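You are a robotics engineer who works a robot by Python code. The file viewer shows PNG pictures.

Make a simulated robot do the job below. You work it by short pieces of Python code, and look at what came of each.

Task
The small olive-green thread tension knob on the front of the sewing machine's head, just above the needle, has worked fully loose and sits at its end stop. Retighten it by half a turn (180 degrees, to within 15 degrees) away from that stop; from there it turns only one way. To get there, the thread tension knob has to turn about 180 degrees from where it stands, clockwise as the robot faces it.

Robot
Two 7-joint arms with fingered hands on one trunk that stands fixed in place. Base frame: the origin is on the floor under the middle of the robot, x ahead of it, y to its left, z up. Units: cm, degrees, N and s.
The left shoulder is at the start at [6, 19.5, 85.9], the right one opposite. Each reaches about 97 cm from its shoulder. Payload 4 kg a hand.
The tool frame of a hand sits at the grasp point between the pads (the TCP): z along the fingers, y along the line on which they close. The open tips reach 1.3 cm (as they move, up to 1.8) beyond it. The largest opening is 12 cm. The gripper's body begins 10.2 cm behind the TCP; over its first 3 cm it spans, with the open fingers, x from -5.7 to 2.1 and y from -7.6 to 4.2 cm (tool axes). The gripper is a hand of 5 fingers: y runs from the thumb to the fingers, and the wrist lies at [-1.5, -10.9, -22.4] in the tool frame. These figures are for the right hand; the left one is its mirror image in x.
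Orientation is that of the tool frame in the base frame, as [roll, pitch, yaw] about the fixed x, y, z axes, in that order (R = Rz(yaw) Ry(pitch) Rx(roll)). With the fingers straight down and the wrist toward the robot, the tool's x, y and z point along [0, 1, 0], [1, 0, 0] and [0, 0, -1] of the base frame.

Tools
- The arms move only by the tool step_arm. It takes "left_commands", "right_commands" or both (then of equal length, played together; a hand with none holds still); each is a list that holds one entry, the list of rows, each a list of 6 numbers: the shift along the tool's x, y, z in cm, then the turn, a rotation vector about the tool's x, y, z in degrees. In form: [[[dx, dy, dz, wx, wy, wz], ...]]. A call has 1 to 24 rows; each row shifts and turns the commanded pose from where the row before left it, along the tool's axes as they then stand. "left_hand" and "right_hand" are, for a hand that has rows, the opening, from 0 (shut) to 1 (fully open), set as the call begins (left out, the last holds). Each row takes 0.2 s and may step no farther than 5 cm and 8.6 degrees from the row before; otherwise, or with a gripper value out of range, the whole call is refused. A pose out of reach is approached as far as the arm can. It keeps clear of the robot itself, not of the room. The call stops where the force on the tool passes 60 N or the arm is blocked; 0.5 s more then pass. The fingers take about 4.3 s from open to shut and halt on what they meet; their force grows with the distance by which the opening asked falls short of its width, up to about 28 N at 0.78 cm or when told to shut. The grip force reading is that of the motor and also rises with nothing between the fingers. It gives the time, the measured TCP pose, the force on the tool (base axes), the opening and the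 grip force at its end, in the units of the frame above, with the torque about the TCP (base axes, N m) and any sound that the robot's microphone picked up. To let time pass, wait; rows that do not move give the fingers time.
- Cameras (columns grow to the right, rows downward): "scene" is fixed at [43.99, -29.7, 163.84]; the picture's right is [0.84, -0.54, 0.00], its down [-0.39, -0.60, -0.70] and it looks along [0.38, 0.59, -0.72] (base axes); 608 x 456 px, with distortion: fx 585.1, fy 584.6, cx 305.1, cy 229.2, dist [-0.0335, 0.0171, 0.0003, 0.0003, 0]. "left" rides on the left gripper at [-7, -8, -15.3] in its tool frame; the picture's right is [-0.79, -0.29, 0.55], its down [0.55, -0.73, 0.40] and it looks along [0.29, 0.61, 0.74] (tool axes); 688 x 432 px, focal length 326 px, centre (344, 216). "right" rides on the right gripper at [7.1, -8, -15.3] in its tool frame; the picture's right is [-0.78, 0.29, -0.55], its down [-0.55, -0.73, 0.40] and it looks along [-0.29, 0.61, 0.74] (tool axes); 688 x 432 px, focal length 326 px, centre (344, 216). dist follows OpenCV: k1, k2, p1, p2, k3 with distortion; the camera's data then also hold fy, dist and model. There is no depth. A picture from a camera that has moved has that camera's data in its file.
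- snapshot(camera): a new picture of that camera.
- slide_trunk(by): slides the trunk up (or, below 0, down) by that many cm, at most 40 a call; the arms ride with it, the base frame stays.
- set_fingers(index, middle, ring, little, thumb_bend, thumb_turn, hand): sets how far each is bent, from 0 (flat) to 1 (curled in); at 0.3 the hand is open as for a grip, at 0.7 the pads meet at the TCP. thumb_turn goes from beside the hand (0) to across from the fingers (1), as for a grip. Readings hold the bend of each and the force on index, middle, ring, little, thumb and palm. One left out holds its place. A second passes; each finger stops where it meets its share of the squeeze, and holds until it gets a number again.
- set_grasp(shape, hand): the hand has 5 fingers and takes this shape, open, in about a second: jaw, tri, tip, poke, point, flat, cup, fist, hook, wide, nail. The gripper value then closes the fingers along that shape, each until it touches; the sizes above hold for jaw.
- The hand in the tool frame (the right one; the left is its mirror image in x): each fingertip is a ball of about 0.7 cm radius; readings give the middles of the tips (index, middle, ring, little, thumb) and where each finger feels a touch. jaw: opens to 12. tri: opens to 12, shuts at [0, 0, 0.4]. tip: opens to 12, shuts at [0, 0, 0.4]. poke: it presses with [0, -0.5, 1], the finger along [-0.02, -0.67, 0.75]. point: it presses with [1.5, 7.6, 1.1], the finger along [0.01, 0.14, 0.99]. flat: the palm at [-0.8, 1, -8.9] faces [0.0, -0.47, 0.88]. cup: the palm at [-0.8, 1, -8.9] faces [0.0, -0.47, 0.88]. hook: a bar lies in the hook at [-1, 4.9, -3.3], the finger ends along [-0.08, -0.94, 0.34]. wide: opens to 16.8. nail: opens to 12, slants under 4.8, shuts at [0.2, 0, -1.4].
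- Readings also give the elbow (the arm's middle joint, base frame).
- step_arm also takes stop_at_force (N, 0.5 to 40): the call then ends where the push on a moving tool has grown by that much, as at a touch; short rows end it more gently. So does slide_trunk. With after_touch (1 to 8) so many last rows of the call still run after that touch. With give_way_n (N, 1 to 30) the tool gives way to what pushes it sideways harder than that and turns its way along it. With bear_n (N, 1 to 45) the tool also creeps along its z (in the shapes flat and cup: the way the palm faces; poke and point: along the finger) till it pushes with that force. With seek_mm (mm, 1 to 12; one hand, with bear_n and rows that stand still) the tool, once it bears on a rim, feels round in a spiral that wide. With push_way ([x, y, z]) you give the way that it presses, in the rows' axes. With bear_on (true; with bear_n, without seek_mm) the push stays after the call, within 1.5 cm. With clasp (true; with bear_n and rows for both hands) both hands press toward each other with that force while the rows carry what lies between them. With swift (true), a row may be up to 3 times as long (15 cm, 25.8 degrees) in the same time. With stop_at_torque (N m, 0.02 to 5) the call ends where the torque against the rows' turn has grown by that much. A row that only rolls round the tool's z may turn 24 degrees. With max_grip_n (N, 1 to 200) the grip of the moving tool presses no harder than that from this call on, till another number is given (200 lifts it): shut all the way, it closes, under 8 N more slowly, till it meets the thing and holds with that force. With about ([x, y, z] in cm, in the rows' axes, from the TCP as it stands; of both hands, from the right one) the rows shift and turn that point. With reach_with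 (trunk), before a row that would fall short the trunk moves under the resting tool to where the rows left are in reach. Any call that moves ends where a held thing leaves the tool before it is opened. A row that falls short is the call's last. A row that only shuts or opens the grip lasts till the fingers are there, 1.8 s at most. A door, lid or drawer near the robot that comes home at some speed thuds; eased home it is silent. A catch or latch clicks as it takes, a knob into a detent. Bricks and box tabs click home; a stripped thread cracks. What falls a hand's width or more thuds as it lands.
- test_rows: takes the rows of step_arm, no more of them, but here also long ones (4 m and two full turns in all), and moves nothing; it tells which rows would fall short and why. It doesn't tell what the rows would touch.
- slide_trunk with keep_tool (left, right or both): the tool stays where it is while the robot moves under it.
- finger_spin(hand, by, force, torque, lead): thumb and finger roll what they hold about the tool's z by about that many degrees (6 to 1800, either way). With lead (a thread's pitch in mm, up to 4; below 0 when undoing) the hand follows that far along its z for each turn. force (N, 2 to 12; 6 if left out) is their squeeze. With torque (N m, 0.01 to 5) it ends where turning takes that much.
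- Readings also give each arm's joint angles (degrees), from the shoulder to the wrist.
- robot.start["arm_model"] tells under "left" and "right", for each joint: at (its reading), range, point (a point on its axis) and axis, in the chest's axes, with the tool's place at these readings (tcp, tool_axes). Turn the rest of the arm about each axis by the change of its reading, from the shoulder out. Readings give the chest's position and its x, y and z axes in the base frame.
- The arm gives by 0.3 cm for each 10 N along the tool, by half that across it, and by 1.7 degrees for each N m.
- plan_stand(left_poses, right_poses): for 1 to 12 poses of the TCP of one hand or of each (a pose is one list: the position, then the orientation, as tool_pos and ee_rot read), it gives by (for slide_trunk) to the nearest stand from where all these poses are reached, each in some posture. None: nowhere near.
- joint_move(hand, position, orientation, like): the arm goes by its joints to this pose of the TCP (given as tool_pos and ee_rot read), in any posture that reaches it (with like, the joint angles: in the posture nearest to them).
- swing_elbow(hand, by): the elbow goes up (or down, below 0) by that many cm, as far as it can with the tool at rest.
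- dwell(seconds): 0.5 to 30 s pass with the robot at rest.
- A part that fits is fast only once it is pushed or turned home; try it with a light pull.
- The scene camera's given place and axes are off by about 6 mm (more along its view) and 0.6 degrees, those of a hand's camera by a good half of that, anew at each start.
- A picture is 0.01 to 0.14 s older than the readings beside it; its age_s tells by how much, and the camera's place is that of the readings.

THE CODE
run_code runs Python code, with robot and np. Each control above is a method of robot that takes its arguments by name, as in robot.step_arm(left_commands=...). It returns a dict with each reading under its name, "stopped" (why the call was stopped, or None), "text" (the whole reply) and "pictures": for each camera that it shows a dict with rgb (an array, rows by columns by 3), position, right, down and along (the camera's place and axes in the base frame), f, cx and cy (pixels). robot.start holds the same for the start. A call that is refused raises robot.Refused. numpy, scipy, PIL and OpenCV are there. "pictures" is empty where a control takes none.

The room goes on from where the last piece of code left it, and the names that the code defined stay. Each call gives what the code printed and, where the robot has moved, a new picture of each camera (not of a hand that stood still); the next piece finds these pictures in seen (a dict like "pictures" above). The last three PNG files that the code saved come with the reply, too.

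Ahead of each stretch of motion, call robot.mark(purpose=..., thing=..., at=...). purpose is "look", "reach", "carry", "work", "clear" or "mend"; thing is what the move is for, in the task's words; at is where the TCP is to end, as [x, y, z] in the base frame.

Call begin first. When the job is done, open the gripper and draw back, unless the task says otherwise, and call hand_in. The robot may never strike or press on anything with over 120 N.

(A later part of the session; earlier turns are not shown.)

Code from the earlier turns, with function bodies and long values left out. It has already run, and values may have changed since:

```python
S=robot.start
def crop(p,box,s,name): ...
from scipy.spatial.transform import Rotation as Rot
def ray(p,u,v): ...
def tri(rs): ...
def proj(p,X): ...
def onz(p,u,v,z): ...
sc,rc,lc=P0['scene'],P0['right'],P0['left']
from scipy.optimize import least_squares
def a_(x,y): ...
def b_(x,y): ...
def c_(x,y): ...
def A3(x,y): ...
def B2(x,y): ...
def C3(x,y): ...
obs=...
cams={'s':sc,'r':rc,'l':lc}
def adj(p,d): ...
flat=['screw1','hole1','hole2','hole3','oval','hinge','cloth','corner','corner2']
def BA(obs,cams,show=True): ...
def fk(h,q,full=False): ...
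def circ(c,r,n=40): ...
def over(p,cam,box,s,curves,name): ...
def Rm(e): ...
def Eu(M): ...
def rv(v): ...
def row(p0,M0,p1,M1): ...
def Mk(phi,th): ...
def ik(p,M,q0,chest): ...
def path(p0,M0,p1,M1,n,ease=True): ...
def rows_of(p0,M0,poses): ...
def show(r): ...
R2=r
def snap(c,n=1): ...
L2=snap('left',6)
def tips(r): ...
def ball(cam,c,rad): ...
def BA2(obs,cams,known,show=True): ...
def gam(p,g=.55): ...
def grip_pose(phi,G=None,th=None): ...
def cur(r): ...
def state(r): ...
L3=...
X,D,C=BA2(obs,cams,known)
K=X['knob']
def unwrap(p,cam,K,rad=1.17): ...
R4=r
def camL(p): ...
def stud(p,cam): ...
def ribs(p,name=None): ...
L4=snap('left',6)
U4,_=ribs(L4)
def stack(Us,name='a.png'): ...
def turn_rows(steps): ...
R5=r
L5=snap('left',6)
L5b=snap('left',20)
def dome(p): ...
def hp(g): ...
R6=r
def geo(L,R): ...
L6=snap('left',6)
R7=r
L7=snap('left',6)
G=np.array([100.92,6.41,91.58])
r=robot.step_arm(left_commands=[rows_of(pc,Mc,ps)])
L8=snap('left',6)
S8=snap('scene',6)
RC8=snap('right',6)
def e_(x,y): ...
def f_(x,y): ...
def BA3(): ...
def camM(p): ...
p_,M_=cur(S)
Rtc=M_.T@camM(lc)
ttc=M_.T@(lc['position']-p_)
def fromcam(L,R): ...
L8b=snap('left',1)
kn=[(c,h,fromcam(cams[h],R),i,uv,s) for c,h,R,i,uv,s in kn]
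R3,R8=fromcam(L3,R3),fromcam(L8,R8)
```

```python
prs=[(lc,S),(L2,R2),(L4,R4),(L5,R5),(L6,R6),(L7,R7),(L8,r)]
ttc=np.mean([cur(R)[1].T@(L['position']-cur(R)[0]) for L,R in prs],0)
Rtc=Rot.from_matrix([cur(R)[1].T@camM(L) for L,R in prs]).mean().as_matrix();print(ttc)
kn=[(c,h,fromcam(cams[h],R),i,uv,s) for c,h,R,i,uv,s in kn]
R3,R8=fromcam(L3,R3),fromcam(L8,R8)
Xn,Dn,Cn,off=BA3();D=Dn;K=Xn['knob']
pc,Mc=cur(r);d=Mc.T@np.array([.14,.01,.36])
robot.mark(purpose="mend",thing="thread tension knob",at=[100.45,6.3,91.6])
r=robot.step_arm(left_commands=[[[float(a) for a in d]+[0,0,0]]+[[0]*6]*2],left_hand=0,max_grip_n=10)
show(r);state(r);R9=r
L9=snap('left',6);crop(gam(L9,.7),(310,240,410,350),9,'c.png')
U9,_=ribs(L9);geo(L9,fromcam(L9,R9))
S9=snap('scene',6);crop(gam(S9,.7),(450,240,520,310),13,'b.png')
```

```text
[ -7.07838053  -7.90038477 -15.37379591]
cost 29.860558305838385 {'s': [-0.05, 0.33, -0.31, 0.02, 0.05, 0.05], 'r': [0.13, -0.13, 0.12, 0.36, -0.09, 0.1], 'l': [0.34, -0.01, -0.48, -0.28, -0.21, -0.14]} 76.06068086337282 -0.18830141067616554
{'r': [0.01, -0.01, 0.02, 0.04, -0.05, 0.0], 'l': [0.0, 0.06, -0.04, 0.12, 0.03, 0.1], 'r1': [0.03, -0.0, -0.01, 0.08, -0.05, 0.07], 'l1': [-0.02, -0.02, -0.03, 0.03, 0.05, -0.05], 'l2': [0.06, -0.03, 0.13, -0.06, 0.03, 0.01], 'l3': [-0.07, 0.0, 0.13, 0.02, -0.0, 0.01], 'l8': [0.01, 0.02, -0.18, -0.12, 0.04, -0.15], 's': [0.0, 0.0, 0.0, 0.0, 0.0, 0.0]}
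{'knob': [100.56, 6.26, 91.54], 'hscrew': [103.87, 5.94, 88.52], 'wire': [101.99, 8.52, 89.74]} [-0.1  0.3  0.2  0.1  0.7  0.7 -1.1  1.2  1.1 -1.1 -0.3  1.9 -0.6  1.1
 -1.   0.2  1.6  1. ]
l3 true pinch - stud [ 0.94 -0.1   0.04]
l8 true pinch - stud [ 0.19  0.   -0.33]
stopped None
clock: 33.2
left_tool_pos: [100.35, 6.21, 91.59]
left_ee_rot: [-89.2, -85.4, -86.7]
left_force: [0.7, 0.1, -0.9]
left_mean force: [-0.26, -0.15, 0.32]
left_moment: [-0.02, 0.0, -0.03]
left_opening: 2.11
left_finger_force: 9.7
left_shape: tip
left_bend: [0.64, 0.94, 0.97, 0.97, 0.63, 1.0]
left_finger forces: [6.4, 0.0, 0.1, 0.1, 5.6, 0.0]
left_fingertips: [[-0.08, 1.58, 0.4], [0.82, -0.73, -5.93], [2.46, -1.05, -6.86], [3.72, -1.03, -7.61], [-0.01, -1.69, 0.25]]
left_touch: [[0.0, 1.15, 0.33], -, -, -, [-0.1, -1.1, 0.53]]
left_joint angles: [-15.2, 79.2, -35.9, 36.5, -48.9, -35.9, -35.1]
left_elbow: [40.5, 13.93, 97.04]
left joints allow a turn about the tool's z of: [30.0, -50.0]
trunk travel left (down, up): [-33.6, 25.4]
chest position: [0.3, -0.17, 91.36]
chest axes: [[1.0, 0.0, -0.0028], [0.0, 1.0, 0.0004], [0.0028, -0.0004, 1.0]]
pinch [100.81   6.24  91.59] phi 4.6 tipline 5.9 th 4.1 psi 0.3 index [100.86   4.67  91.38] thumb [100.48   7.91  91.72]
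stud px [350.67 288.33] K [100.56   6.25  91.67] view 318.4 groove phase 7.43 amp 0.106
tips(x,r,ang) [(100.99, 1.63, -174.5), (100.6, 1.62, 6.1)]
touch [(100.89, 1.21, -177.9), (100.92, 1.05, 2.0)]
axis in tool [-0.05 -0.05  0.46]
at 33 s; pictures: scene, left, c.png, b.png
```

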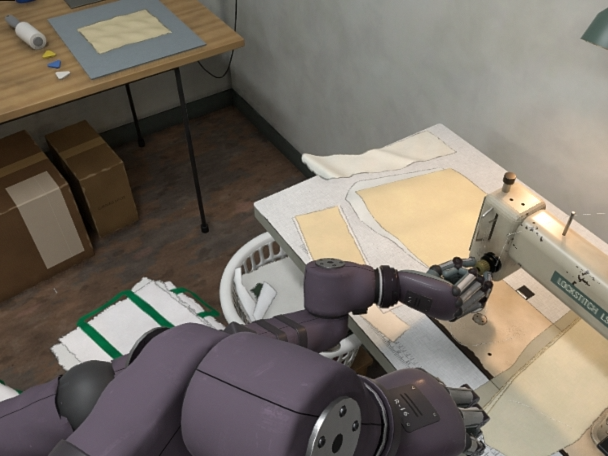

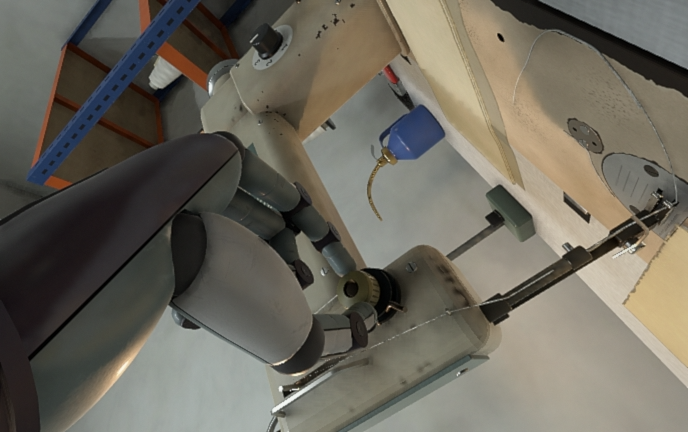

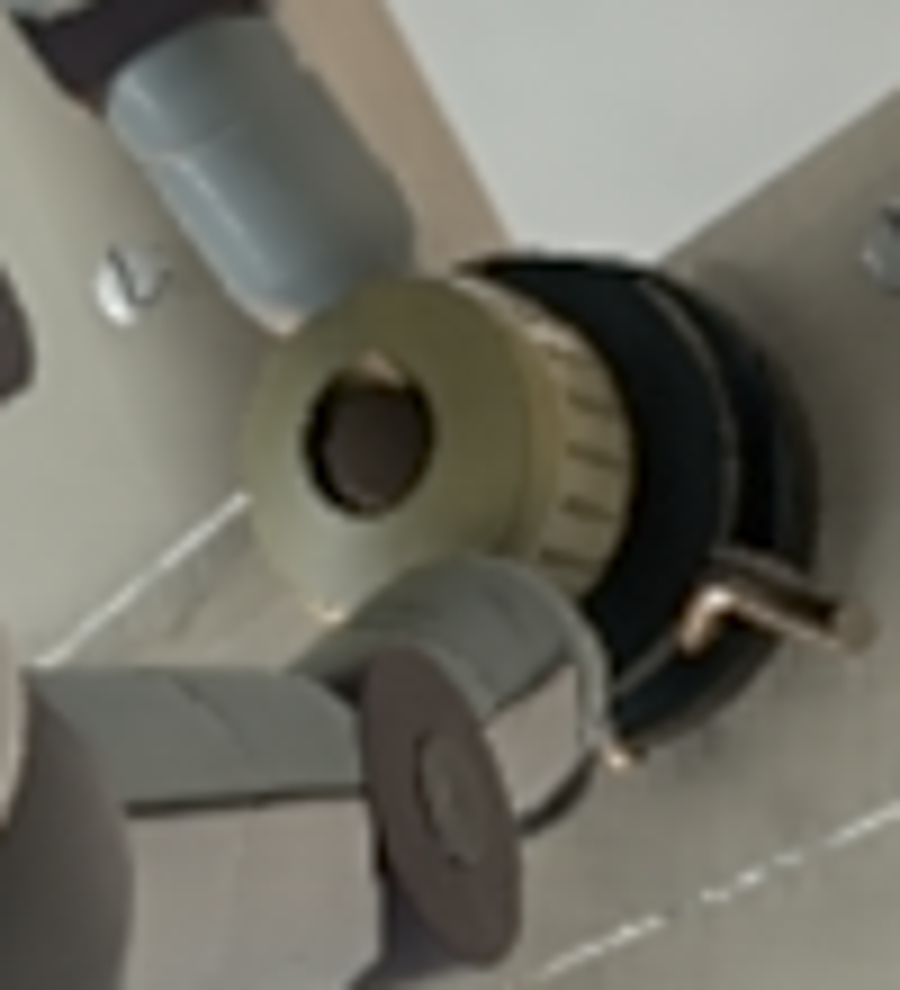

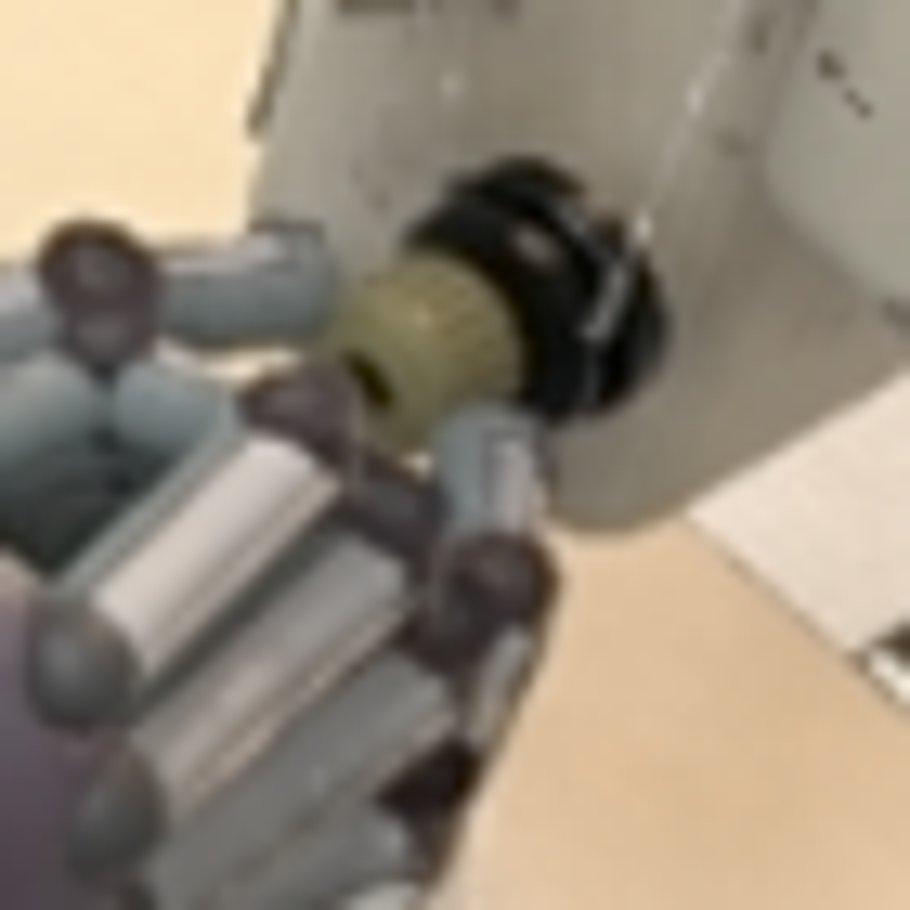

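```python
ax=np.array([0,np.sin(np.radians(4)),np.cos(np.radians(4))]);AB=[-0.04,-0.03,0.42]
robot.mark(purpose="mend",thing="thread tension knob",at=[100.45,6.3,91.6])
rows=turn_rows([-3,-4,-3]);rows[0][2]=0.08
r=robot.step_arm(left_commands=[rows],about=AB,stop_at_torque=0.1)
H=[]
def look(r):
    show(r);state(r)
    L=snap('left',6);crop(gam(L,.7),(310,240,410,350),9,'c.png')
    U,ph=ribs(L);kk=geo(L,fromcam(L,r));H.append((r,L,U,ph,kk))
look(r);stack([U9,H[-1][2]])
```

```text
stopped None
clock: 34.3
left_tool_pos: [100.41, 6.25, 91.54]
left_ee_rot: [97.4, -84.5, 86.8]
left_force: [-4.1, -0.6, 1.2]
left_moment: [0.01, -0.02, 0.01]
left_opening: 1.95
left_finger_force: 10.5
left_shape: tip
left_bend: [0.64, 1.0, 1.0, 1.0, 0.63, 1.0]
left_finger forces: [9.2, 0.0, 0.0, 0.0, 8.9, 0.0]
left_fingertips: [[-0.08, 1.58, 0.4], [0.86, -0.49, -7.01], [2.41, -0.56, -7.84], [3.83, -0.72, -8.37], [0.1, -1.69, 0.26]]
left_touch: [[-0.1, 1.14, 0.4], -, -, -, [0.05, -1.06, 0.53]]
left_joint angles: [-13.7, 80.3, -31.6, 34.7, -43.5, -37.4, -34.7]
left_elbow: [40.74, 14.31, 96.21]
left joints allow a turn about the tool's z of: [40.0, -40.0]
trunk travel left (down, up): [-33.6, 25.4]
chest position: [0.25, -0.18, 91.36]
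chest axes: [[1.0, 0.0, -0.0023], [0.0, 1.0, 0.0004], [0.0023, -0.0004, 1.0]]
pinch [100.87   6.28  91.53] phi -5.5 tipline -2.3 th 4.2 psi 0.3 index [100.92   4.7   91.61] thumb [100.55   7.96  91.48]
stud px [349.49 288.27] K [100.56   6.43  91.57] view 308.3 groove phase 2.75 amp 0.11
tips(x,r,ang) [(100.99, 1.6, 178.0), (100.61, 1.66, -2.4)]
touch [(100.96, 1.16, -179.8), (100.93, 1.05, -3.4)]
axis in tool [ 0.01 -0.01  0.46]
at 34 s; pictures: scene, left, c.png, a.png
```

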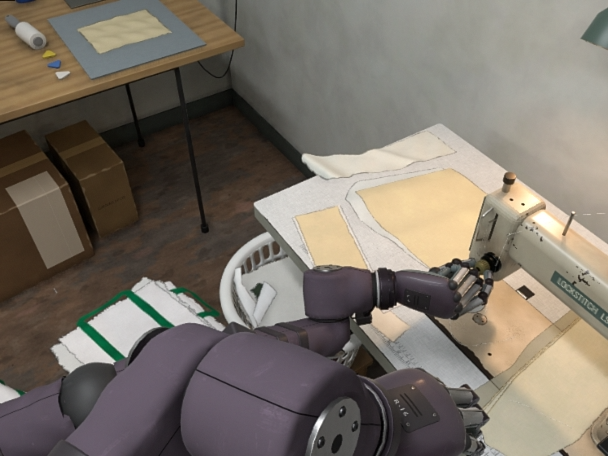

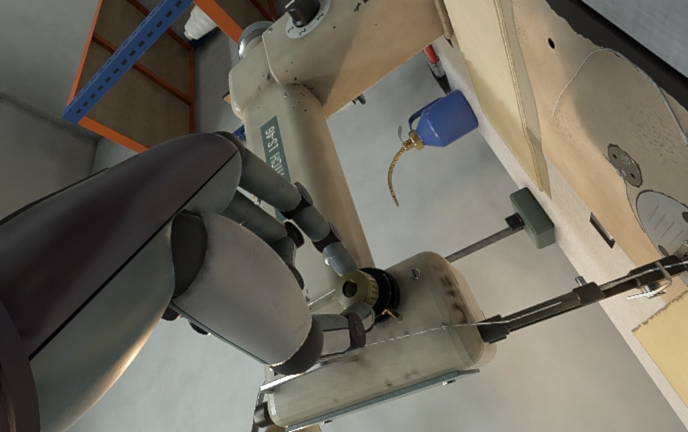

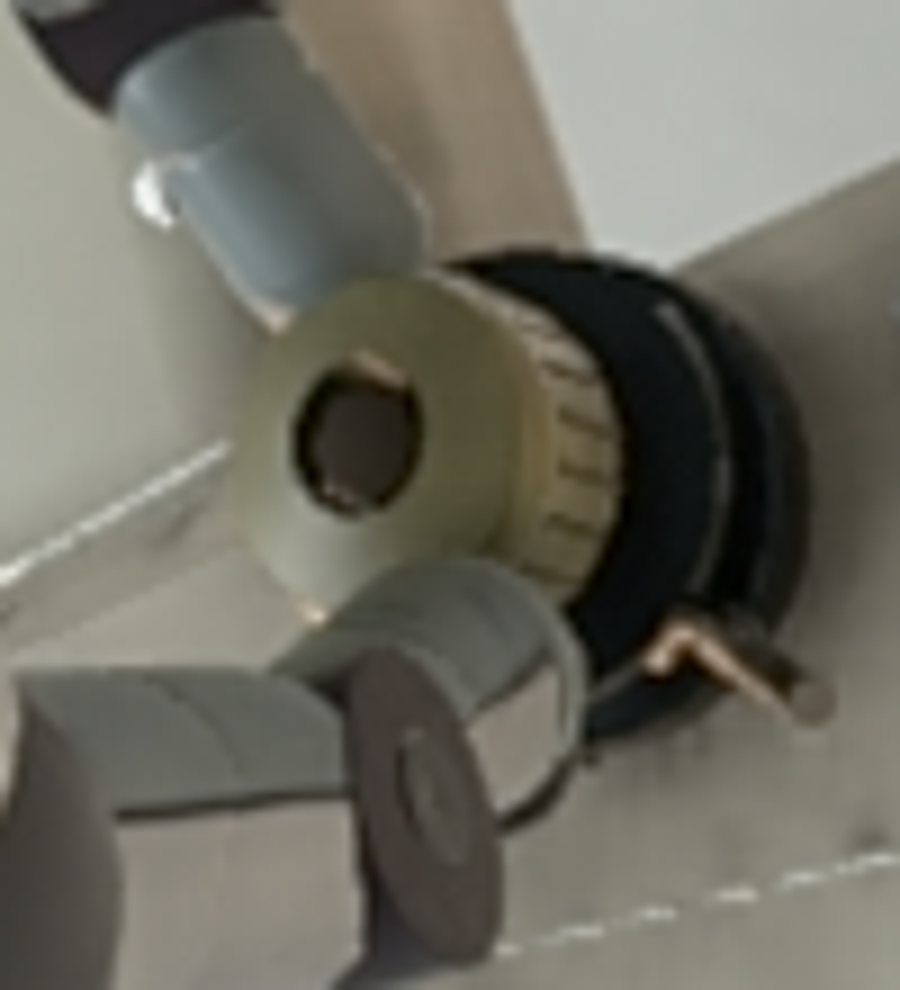

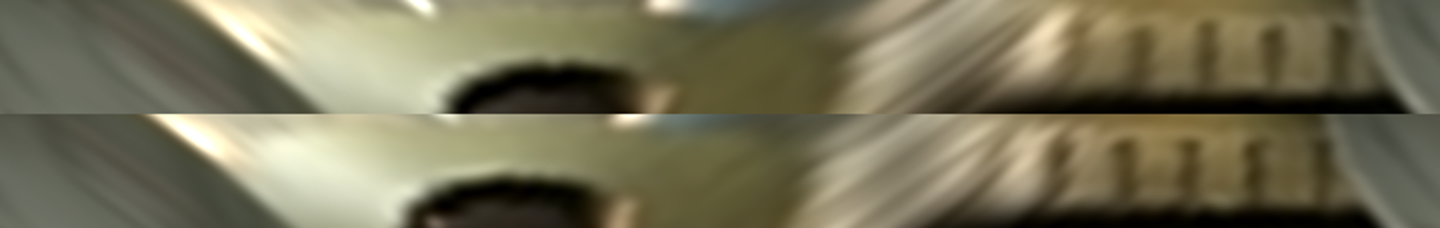

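```python
robot.mark(purpose="mend",thing="thread tension knob",at=[100.45,6.3,91.6])
r=robot.step_arm(left_commands=[turn_rows([-3,-3,-3,-2])],about=AB,stop_at_torque=0.08)
look(r);stack([U9]+[h[2] for h in H])
```

```text
stopped None
clock: 35.6
left_tool_pos: [100.38, 6.27, 91.56]
left_ee_rot: [95.0, -73.5, 89.1]
left_force: [-1.6, -0.7, 2.9]
left_moment: [0.03, 0.0, 0.03]
left_opening: 1.92
left_finger_force: 9.6
left_shape: tip
left_bend: [0.64, 1.0, 1.0, 1.0, 0.64, 1.0]
left_finger forces: [8.9, 0.0, 0.0, 0.1, 8.4, 0.1]
left_fingertips: [[-0.08, 1.58, 0.4], [0.86, -0.49, -7.01], [2.41, -0.56, -7.84], [3.83, -0.72, -8.37], [0.03, -1.72, 0.31]]
left_touch: [[-0.06, 1.08, 0.39], -, -, -, [-0.07, -1.12, 0.52]]
left_joint angles: [-12.5, 81.4, -26.9, 33.2, -37.6, -39.6, -34.1]
left_elbow: [40.91, 14.21, 95.31]
left joints allow a turn about the tool's z of: [50.0, -30.0]
trunk travel left (down, up): [-33.6, 25.4]
chest position: [0.26, -0.17, 91.36]
chest axes: [[1.0, 0.0001, -0.0022], [-0.0001, 1.0, 0.0004], [0.0022, -0.0004, 1.0]]
pinch [100.84   6.3   91.55] phi -16.5 tipline -14.6 th 4.1 psi 0.3 index [100.89   4.76  91.92] thumb [100.57   7.94  91.09]
stud px [350.17 288.02] K [100.56   6.36  91.49] view 297.6 groove phase 7.84 amp 0.112
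tips(x,r,ang) [(100.96, 1.59, 165.9), (100.63, 1.7, -14.7)]
touch [(100.91, 1.09, 165.9), (100.89, 1.11, -19.1)]
axis in tool [-0.02 -0.01  0.46]
at 36 s; pictures: scene, left, c.png, a.png
```

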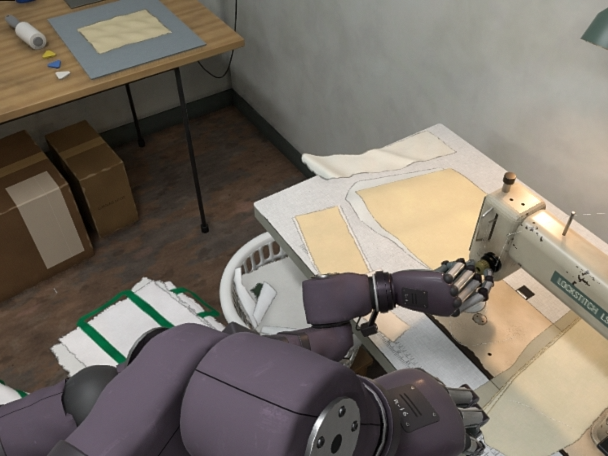

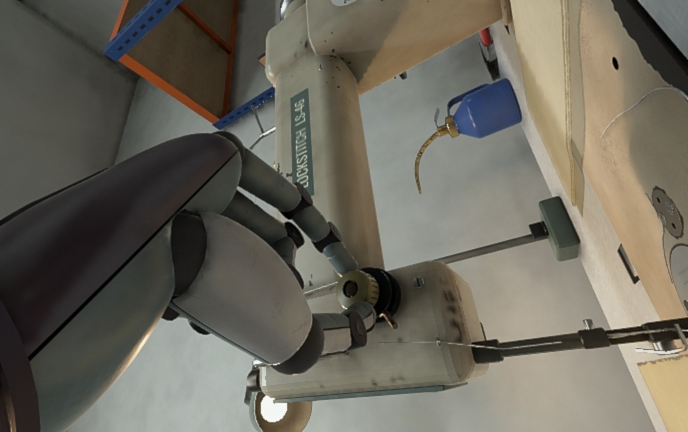

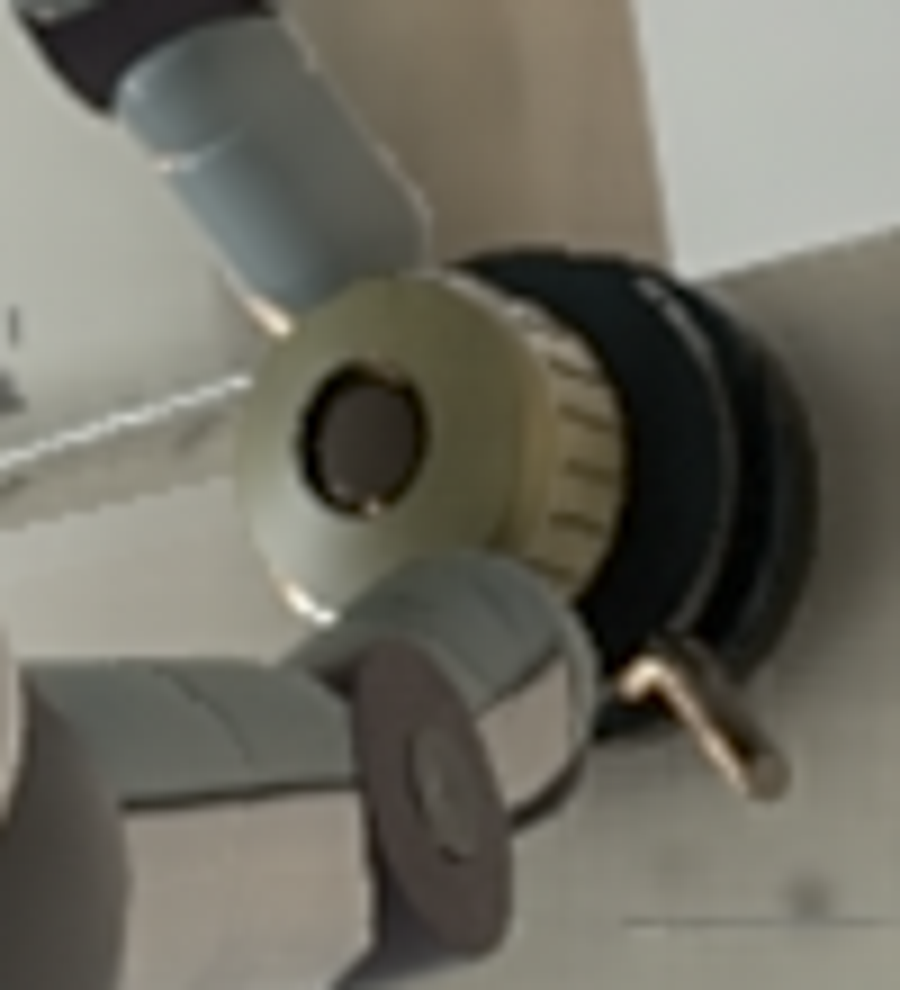

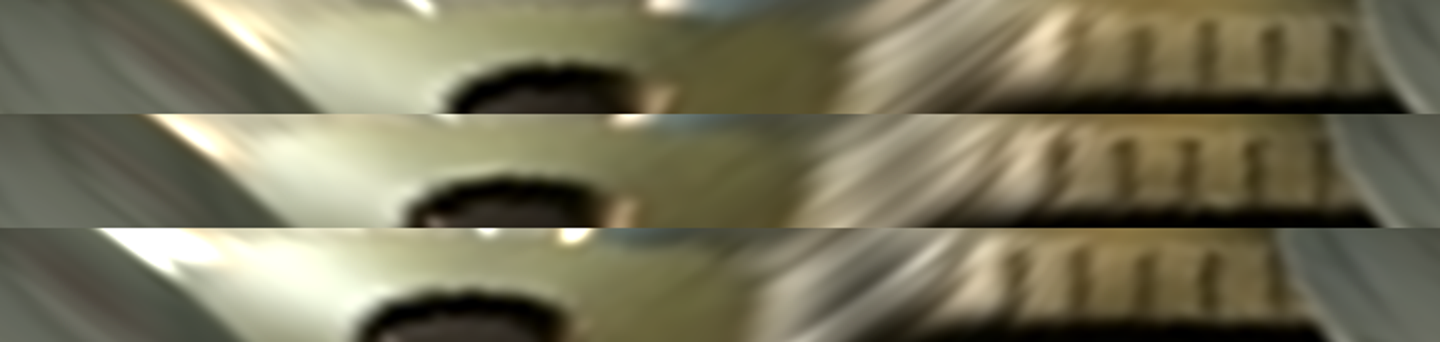

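```python
robot.mark(purpose="mend",thing="thread tension knob",at=[100.45,6.3,91.6])
r=robot.step_arm(left_commands=[turn_rows([-4,-5,-5,-5,-4,-4,-3,-3,-3,-2,-2,-2])],about=AB,stop_at_torque=0.06)
look(r);stack([U9]+[h[2] for h in H]+[U4])
```

```text
stopped stopped in row 11 (left hand): the torque grew by the amount asked; the commanded pose is now the measured one
clock: 38.1
left_tool_pos: [100.43, 6.28, 91.49]
left_ee_rot: [94.5, -38.3, 89.7]
left_force: [-4.0, -0.7, 2.5]
left_moment: [0.08, 0.02, 0.05]
left_opening: 2.01
left_finger_force: 10.1
left_shape: tip
left_bend: [0.64, 1.0, 1.0, 1.0, 0.63, 1.0]
left_finger forces: [10.0, 0.0, 0.0, 0.1, 8.8, 0.1]
left_fingertips: [[0.14, 1.61, 0.44], [0.86, -0.49, -7.01], [2.41, -0.56, -7.84], [3.83, -0.72, -8.37], [0.0, -1.62, 0.32]]
left_touch: [[-0.01, 1.16, 0.43], -, -, -, [0.03, -1.17, 0.52]]
left_joint angles: [-8.5, 89.4, -6.8, 19.2, -27.0, -41.3, -28.9]
left_elbow: [41.41, 13.9, 89.7]
left joints allow a turn about the tool's z of: [60.0, 0.0]
trunk travel left (down, up): [-33.6, 25.4]
chest position: [0.19, -0.05, 91.25]
chest axes: [[1.0, -0.0002, -0.0023], [0.0002, 1.0, 0.0004], [0.0023, -0.0004, 1.0]]
stopped in row 11 (left hand): the torque grew by the amount asked; the commanded pose is now the measured one
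pinch [100.89   6.3   91.46] phi -51.7 tipline -54.2 th 4.3 psi 0.2 index [100.99   5.41  92.81] thumb [100.63   7.3   90.2 ]
stud px [348.87 288.2 ] K [100.56   6.26  91.46] view 262.1 groove phase 3.15 amp 0.085
tips(x,r,ang) [(101.12, 1.64, 124.0), (100.76, 1.58, -52.0)]
touch [(101.07, 1.18, 129.5), (100.99, 1.15, -50.7)]
axis in tool [ 0.01 -0.02  0.46]
at 38 s; pictures: scene, left, c.png, a.png
```

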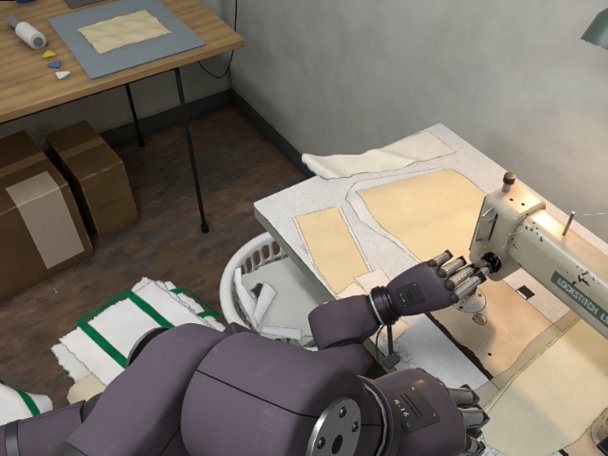

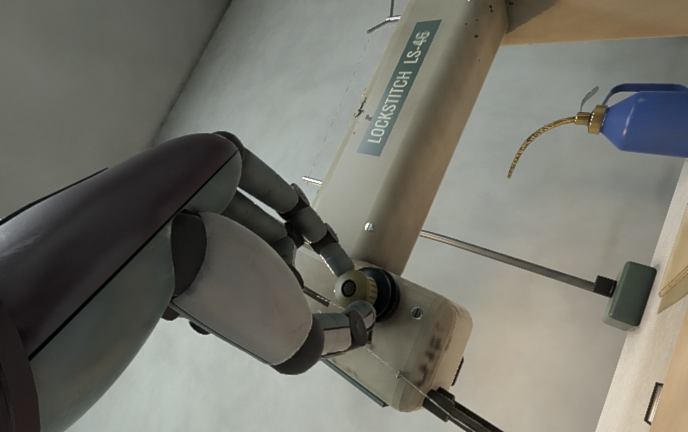

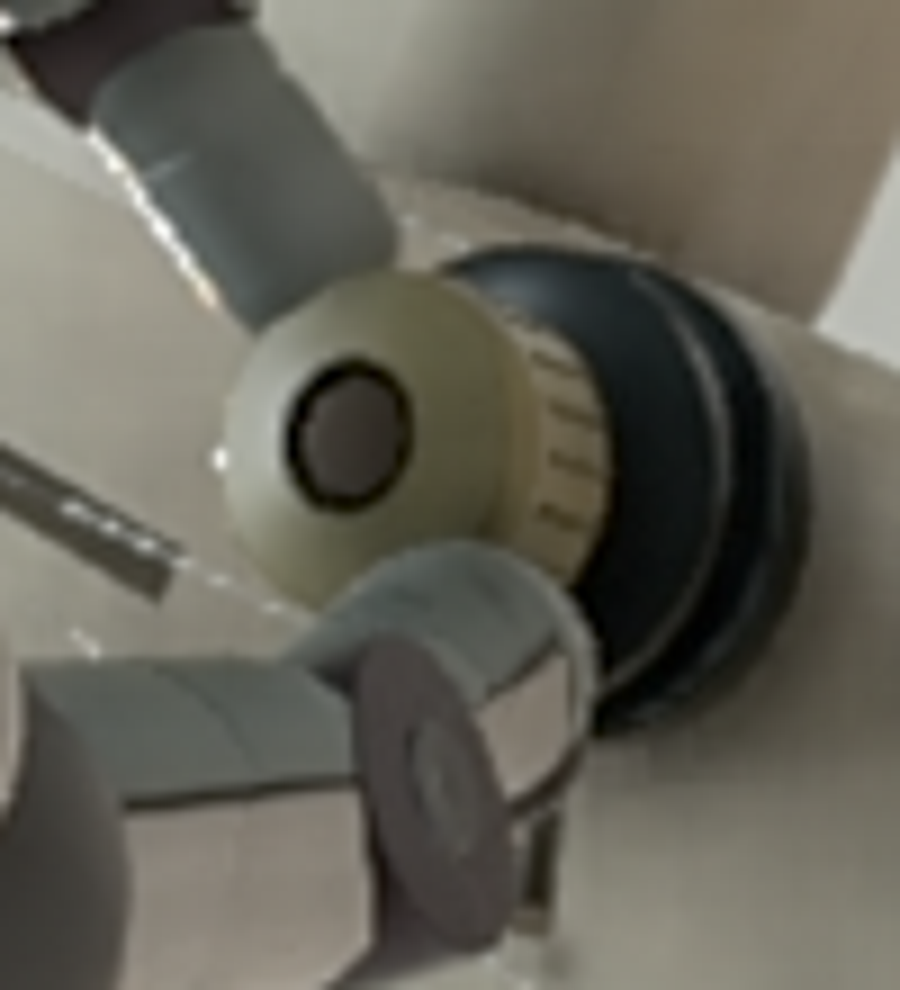

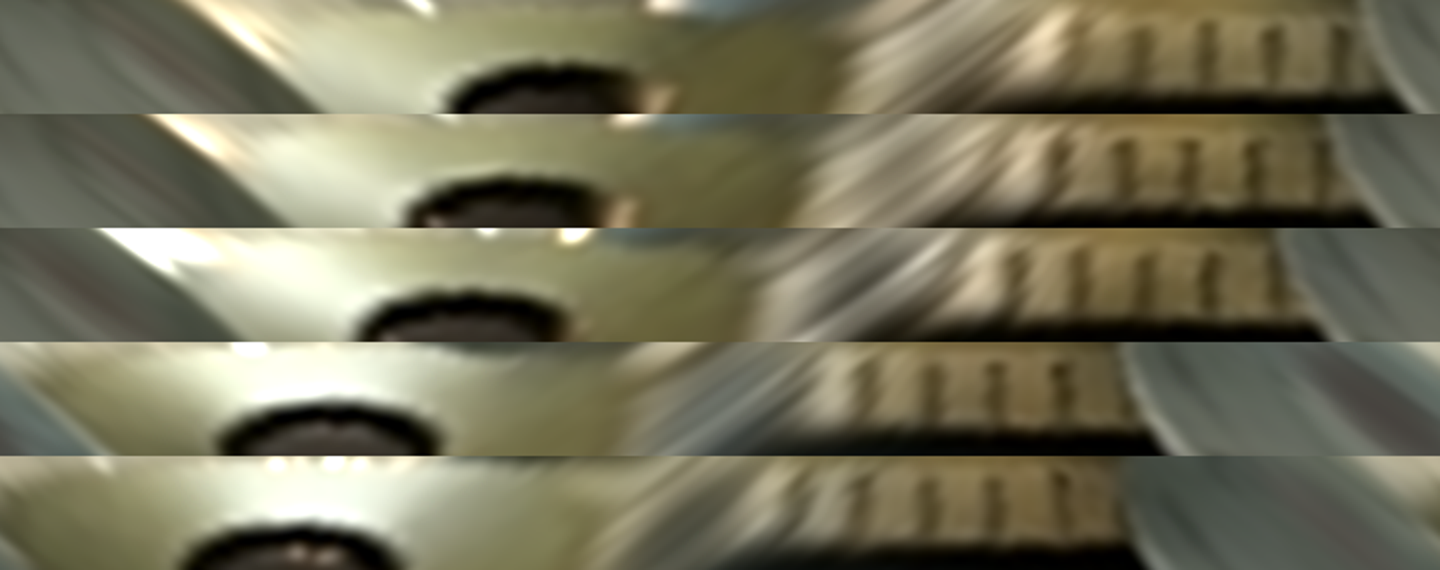

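```python
def stroke(f0,f1,th0,th1,n):
    v=np.minimum(np.minimum(np.arange(1,n+1),np.arange(n,0,-1)),2.);ss=np.cumsum(v)/v.sum()
    fs=f0+(f1-f0)*ss
    lo,hi=min(f0,f1),max(f0,f1);tl,thh=(th0,th1) if f0<f1 else (th1,th0)
    ths=np.interp(fs,[lo,lo+20,hi-25,hi],[tl,4.3,4.3,thh])
    return rows_of(*grip_pose(f0,G,th0),[grip_pose(f,G,t) for f,t in zip(fs,ths)])
rows=stroke(-51.7,39.3,4.3,5.7,14)
t=robot.test_rows(left_commands=[rows]);print(t['text'])
robot.mark(purpose="work",thing="thread tension knob",at=[100.45,6.3,91.5])
r=robot.step_arm(left_commands=[rows],stop_at_torque=0.25)
look(r);stack([h[2] for h in H[-2:]])
```

```text
every row is in reach
left fingertips at the last pose, as now bent (base frame): [[101.0, 5.0, 90.6], [93.4, 5.7, 92.0], [92.6, 4.7, 93.3], [92.0, 3.8, 94.4], [100.6, 7.5, 92.5]]
stopped None
clock: 41.3
left_tool_pos: [100.41, 6.36, 91.49]
left_ee_rot: [-84.9, -50.7, -90.0]
left_force: [-2.5, -0.6, -0.4]
left_moment: [-0.06, 0.02, -0.03]
left_opening: 1.82
left_finger_force: 10.5
left_shape: tip
left_bend: [0.64, 1.0, 1.0, 1.0, 0.64, 1.0]
left_finger forces: [8.9, 0.0, 0.1, 0.0, 8.4, 0.0]
left_fingertips: [[-0.07, 1.66, 0.52], [0.86, -0.49, -7.01], [2.41, -0.56, -7.84], [3.83, -0.72, -8.37], [0.0, -1.62, 0.32]]
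left_touch: [[-0.07, 1.19, 0.38], -, -, -, [0.07, -1.08, 0.47]]
left_joint angles: [-18.3, 78.5, -47.9, 36.3, -75.0, -28.1, -31.1]
left_elbow: [40.29, 13.36, 98.21]
left joints allow a turn about the tool's z of: [10.0, -70.0]
trunk travel left (down, up): [-33.6, 25.4]
chest position: [0.2, -0.05, 91.23]
chest axes: [[1.0, 0.0, -0.0024], [0.0, 1.0, 0.0005], [0.0024, -0.0005, 1.0]]
pinch [100.87   6.39  91.52] phi 39.3 tipline 40.5 th 5.1 psi -0.0 index [101.08   5.16  90.42] thumb [100.58   7.63  92.53]
stud px [348.54 289.47] K [100.56   6.31  91.64] view 351.4 groove phase 8.7 amp 0.111
tips(x,r,ang) [(101.11, 1.68, -134.4), (100.62, 1.58, 35.3)]
touch [(100.92, 1.23, -132.1), (100.82, 1.05, 37.1)]
axis in tool [ 0.11 -0.02  0.46]
at 41 s; pictures: scene, left, c.png, a.png
```

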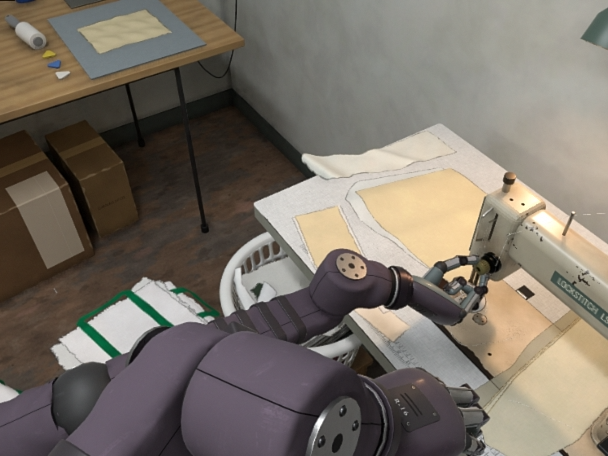

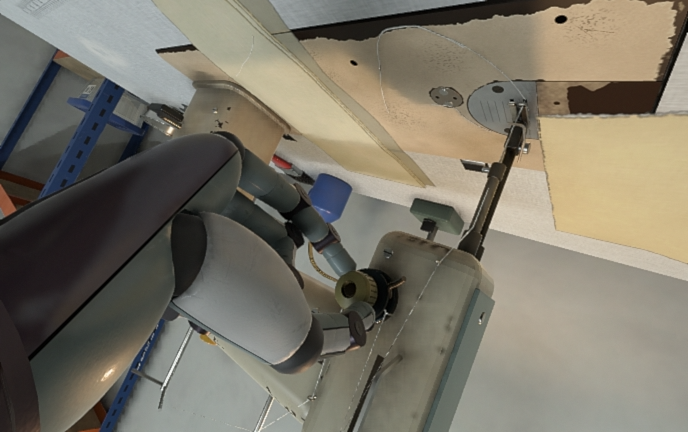

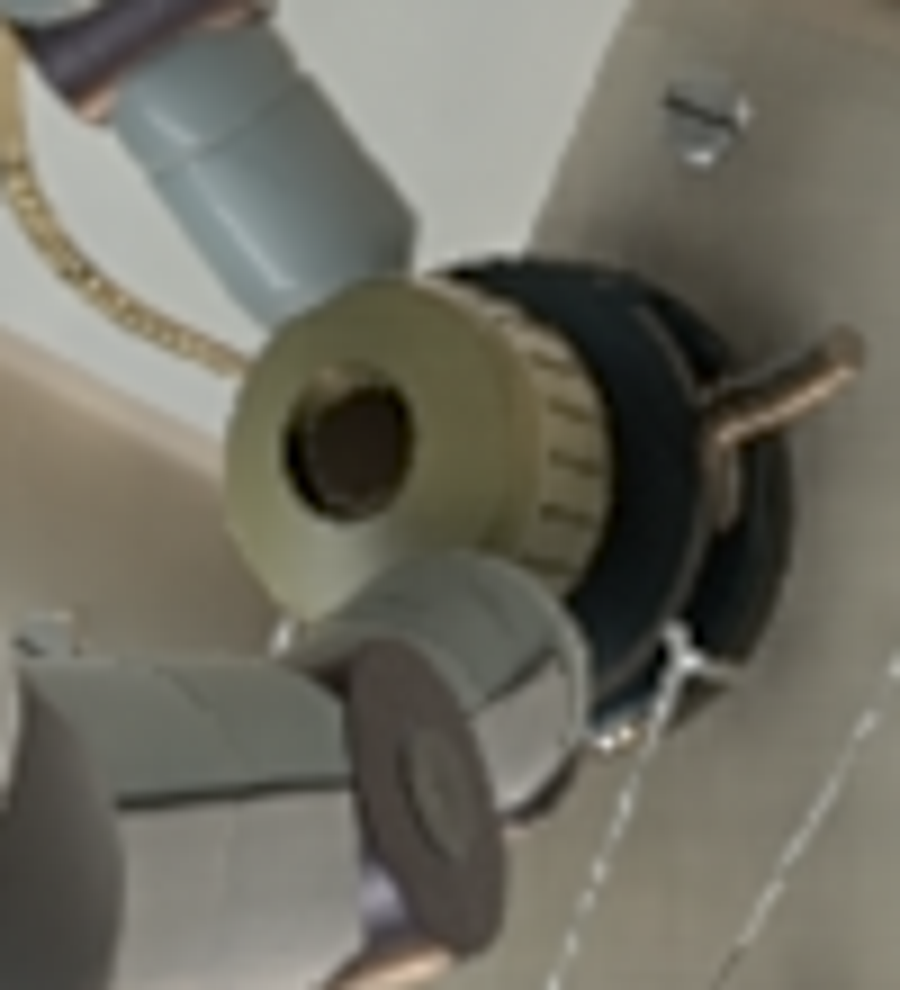

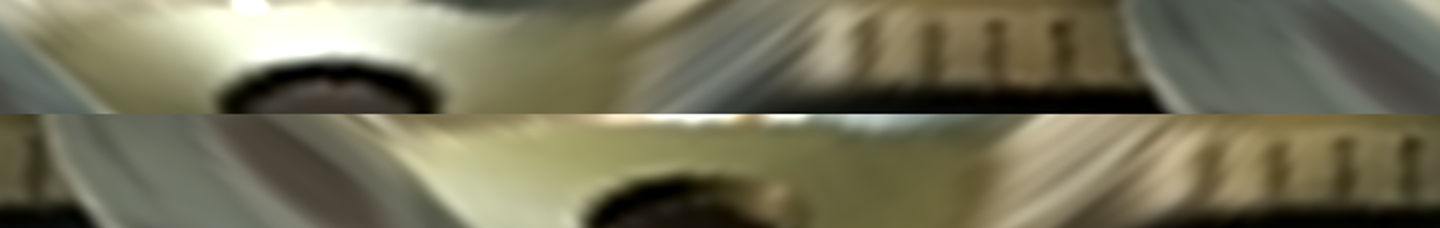

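```python
rows=[[0]*6]+stroke(39.3,-54,5.7,4.7,13)
print(max(np.linalg.norm(np.array(rows)[:,3:],axis=1)))
robot.mark(purpose="reach",thing="thread tension knob",at=[100.45,6.3,91.5])
r=robot.step_arm(left_commands=[rows[:1]],left_hand=0.31)
look(r)
r=robot.step_arm(left_commands=[rows[1:]])
look(r);stack([h[2] for h in H[-3:]])
```

```text
7.787162972831349
stopped None
clock: 42.5
left_tool_pos: [100.41, 6.36, 91.58]
left_ee_rot: [-85.0, -50.6, -90.0]
left_force: [0.4, 0.4, -0.5]
left_mean force: [-1.14, -0.52, -0.14]
left_moment: [0.0, 0.02, -0.02]
left_opening: 3.77
left_finger_force: 0.0
left_shape: tip
left_bend: [0.57, 0.94, 0.96, 0.96, 0.57, 1.0]
left_finger forces: [0.1, 0.0, 0.1, 0.0, 0.1, 0.1]
left_fingertips: [[-0.04, 2.6, 0.52], [0.79, -0.74, -5.7], [2.4, -0.99, -6.7], [3.7, -1.19, -7.39], [-0.01, -2.71, 0.39]]
left_joint angles: [-18.3, 78.4, -48.1, 36.3, -75.3, -28.2, -30.6]
left_elbow: [40.02, 13.21, 98.31]
left joints allow a turn about the tool's z of: [10.0, -70.0]
trunk travel left (down, up): [-33.6, 25.4]
chest position: [0.23, -0.04, 91.23]
chest axes: [[1.0, 0.0001, -0.0027], [-0.0001, 1.0, 0.0003], [0.0027, -0.0003, 1.0]]
pinch [100.87   6.39  91.61] phi 39.4 tipline 39.7 th 5.0 psi 0.0 index [101.15   4.42  89.93] thumb [100.56   8.48  93.31]
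stud px [347.77 287.1 ] K [100.56   6.25  91.72] view 352.1 groove phase 9.05 amp 0.096
tips(x,r,ang) [(101.25, 2.49, -138.0), (100.66, 2.79, 37.6)]
axis in tool [0.07 0.1  0.45]
stopped None
clock: 45.8
left_tool_pos: [100.52, 6.29, 91.49]
left_ee_rot: [95.2, -36.2, 89.2]
left_force: [0.4, -1.4, 0.0]
left_moment: [-0.02, 0.04, -0.01]
left_opening: 3.77
left_finger_force: 0.2
left_shape: tip
left_bend: [0.57, 0.93, 0.95, 0.96, 0.57, 1.0]
left_finger forces: [0.0, 0.0, 0.0, 0.1, 0.0, 0.0]
left_fingertips: [[-0.04, 2.6, 0.52], [0.76, -0.84, -5.58], [2.38, -1.02, -6.63], [3.7, -1.19, -7.39], [-0.01, -2.71, 0.39]]
left_joint angles: [-8.9, 88.0, -6.2, 21.6, -25.2, -42.0, -29.2]
left_elbow: [41.01, 13.76, 90.62]
left joints allow a turn about the tool's z of: [70.0, 0.0]
trunk travel left (down, up): [-33.6, 25.4]
chest position: [0.22, -0.04, 91.23]
chest axes: [[1.0, 0.0, -0.0027], [0.0, 1.0, 0.0003], [0.0027, -0.0003, 1.0]]
pinch [100.98   6.31  91.46] phi -53.7 tipline -53.4 th 4.7 psi 0.6 index [101.25   4.75  93.52] thumb [100.69   7.89  89.28]
stud px [349.44 288.09] K [100.56   6.31  91.35] view 259.7 groove phase 6.48 amp 0.103
tips(x,r,ang) [(101.19, 2.57, 127.7), (100.62, 2.71, -54.5)]
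axis in tool [0.03 0.01 0.46]
at 46 s; pictures: scene, left, c.png, a.png
```

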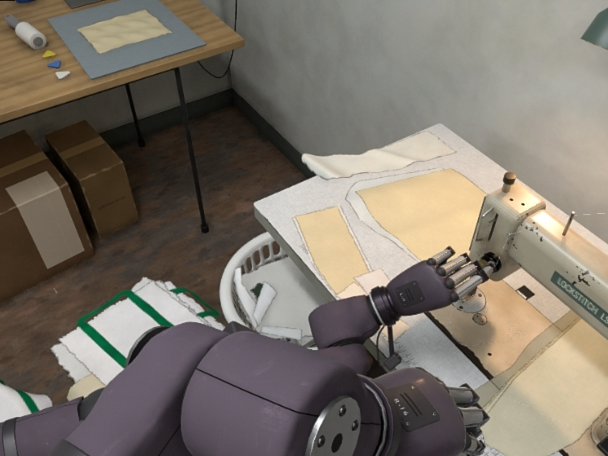

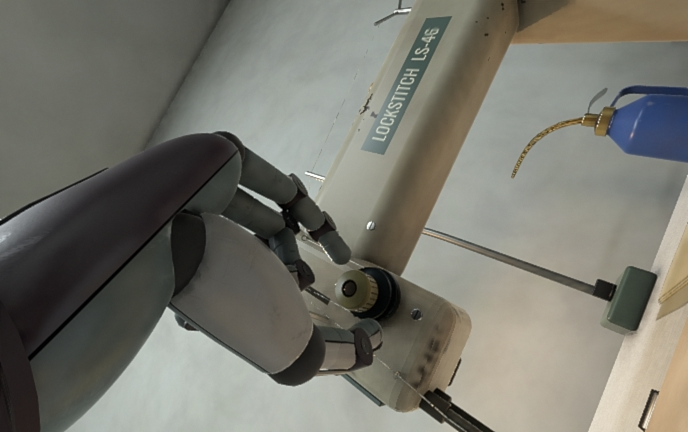

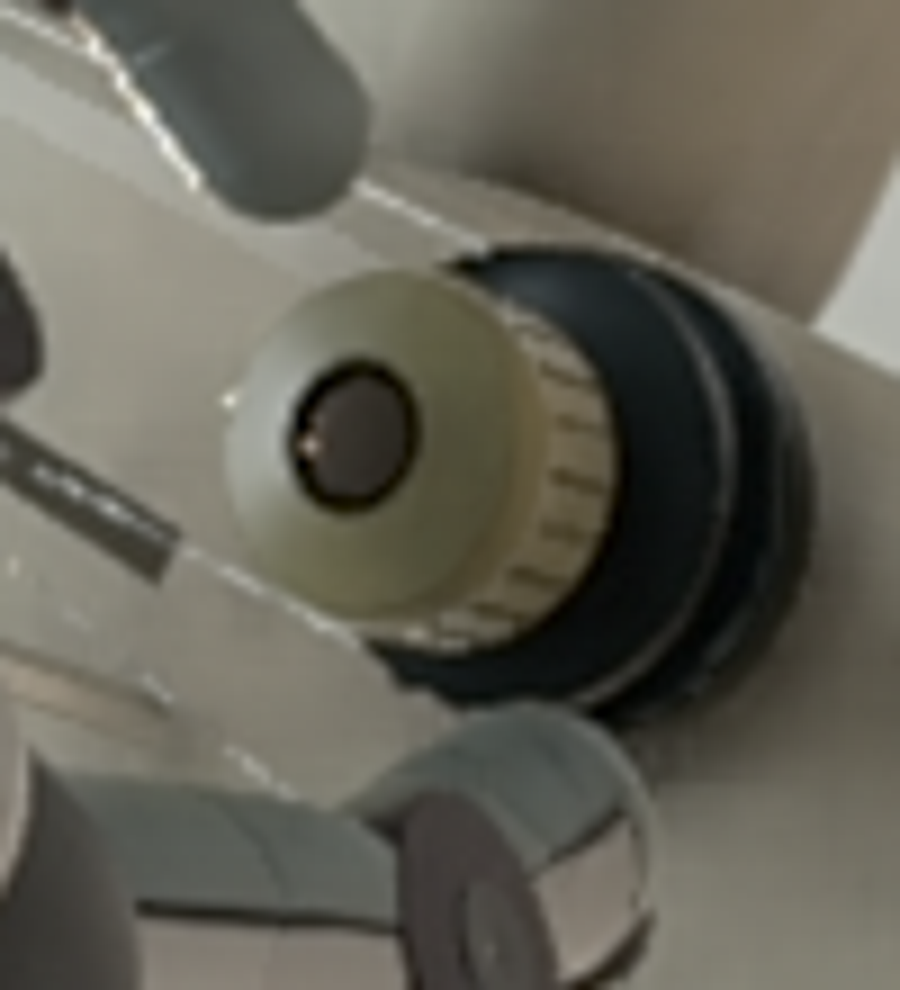

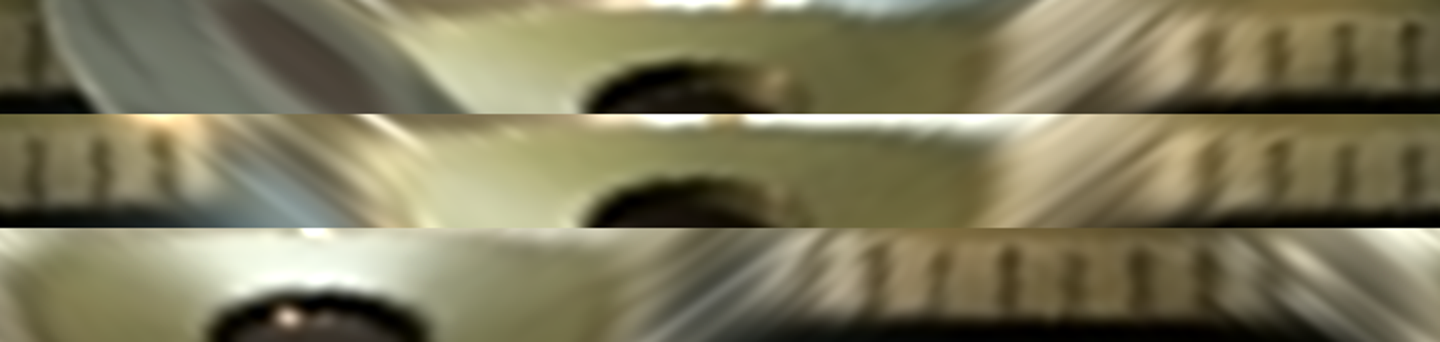

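```python
robot.mark(purpose="reach",thing="thread tension knob",at=[100.45,6.3,91.5])
r=robot.step_arm(left_commands=[[[0]*6]*3],left_hand=0,max_grip_n=10)
look(r)
tc=r.get('left_touch');ff=r['left_finger forces']
ok=ff[0]>4 and ff[4]>4 and tc[0][1]<1.35 and tc[0][2]<0.75 and np.abs(H[-1][4][:2]).max()<0.2
rows=stroke(-54,43,4.7,5.7,15)
t=robot.test_rows(left_commands=[rows]);print(ok,t['text'])
if ok and 'every row' in t['text']:
    robot.mark(purpose="work",thing="thread tension knob",at=[100.45,6.3,91.5])
    r=robot.step_arm(left_commands=[rows],stop_at_torque=0.2)
    look(r)
stack([h[2] for h in H[-3:]])
```

```text
stopped None
clock: 47.8
left_tool_pos: [100.51, 6.26, 91.53]
left_ee_rot: [95.3, -36.3, 89.1]
left_force: [0.2, 0.0, 1.2]
left_mean force: [-0.02, -0.48, 0.6]
left_moment: [-0.03, 0.02, -0.01]
left_opening: 1.74
left_finger_force: 10.2
left_shape: tip
left_bend: [0.64, 1.0, 1.0, 1.0, 0.63, 1.0]
left_finger forces: [9.7, 0.0, 0.0, 0.1, 7.8, 0.0]
left_fingertips: [[-0.01, 1.51, 0.44], [0.82, -0.73, -6.84], [2.37, -0.74, -7.57], [3.74, -0.91, -8.2], [-0.02, -1.71, 0.29]]
left_touch: [[-0.07, 1.07, 0.46], -, -, -, [-0.02, -1.22, 0.45]]
left_joint angles: [-8.9, 88.1, -6.1, 21.4, -25.3, -41.9, -29.2]
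left_elbow: [40.9, 13.82, 90.38]
left joints allow a turn about the tool's z of: [70.0, 0.0]
trunk travel left (down, up): [-33.6, 25.4]
chest position: [0.21, -0.04, 91.23]
chest axes: [[1.0, 0.0, -0.0026], [0.0, 1.0, 0.0004], [0.0026, -0.0004, 1.0]]
pinch [100.97   6.28  91.5 ] phi -53.6 tipline -53.8 th 4.8 psi 0.7 index [101.07   5.38  92.7 ] thumb [100.66   7.27  90.12]
stud px [349.93 288.97] K [100.56   6.31  91.33] view 259.5 groove phase 6.57 amp 0.069
tips(x,r,ang) [(101.01, 1.55, 127.4), (100.59, 1.64, -55.1)]
touch [(100.99, 1.12, 130.9), (100.79, 1.17, -55.8)]
axis in tool [ 0.02 -0.05  0.46]
True every row is in reach
left fingertips at the last pose, as now bent (base frame): [[101.1, 5.2, 90.5], [93.6, 5.8, 92.2], [92.8, 4.7, 93.4], [92.2, 3.9, 94.3], [100.6, 7.6, 92.6]]
stopped None
clock: 51.4
left_tool_pos: [100.52, 6.25, 91.45]
left_ee_rot: [-85.2, -46.5, -89.9]
left_force: [-0.7, -2.6, 0.2]
left_moment: [-0.03, 0.0, 0.0]
left_opening: 1.73
left_finger_force: 10.6
left_shape: tip
left_bend: [0.64, 1.0, 1.0, 1.0, 0.63, 1.0]
left_finger forces: [10.6, 0.1, 0.0, 0.0, 7.5, 0.0]
left_fingertips: [[0.03, 1.62, 0.45], [0.83, -0.45, -7.05], [2.39, -0.56, -7.84], [3.8, -0.67, -8.39], [-0.02, -1.71, 0.29]]
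left_touch: [[-0.1, 1.07, 0.52], -, -, -, [-0.04, -1.03, 0.45]]
left_joint angles: [-17.9, 78.6, -48.9, 34.8, -80.8, -27.6, -28.0]
left_elbow: [40.39, 13.35, 98.24]
left joints allow a turn about the tool's z of: [10.0, -70.0]
trunk travel left (down, up): [-33.6, 25.4]
chest position: [0.23, -0.05, 91.23]
chest axes: [[1.0, 0.0, -0.0027], [0.0, 1.0, 0.0005], [0.0027, -0.0005, 1.0]]
pinch [100.98   6.28  91.48] phi 43.5 tipline 42.6 th 4.9 psi 0.1 index [101.11   5.09  90.39] thumb [100.66   7.52  92.63]
stud px [349.12 288.68] K [100.56   6.29  91.69] view 355.6 groove phase 3.35 amp 0.066
tips(x,r,ang) [(101.1, 1.65, -137.0), (100.66, 1.66, 41.7)]
touch [(101.12, 1.1, -130.3), (100.88, 0.99, 39.5)]
axis in tool [ 0.02 -0.03  0.46]
at 51 s; pictures: scene, left, c.png, a.png
```

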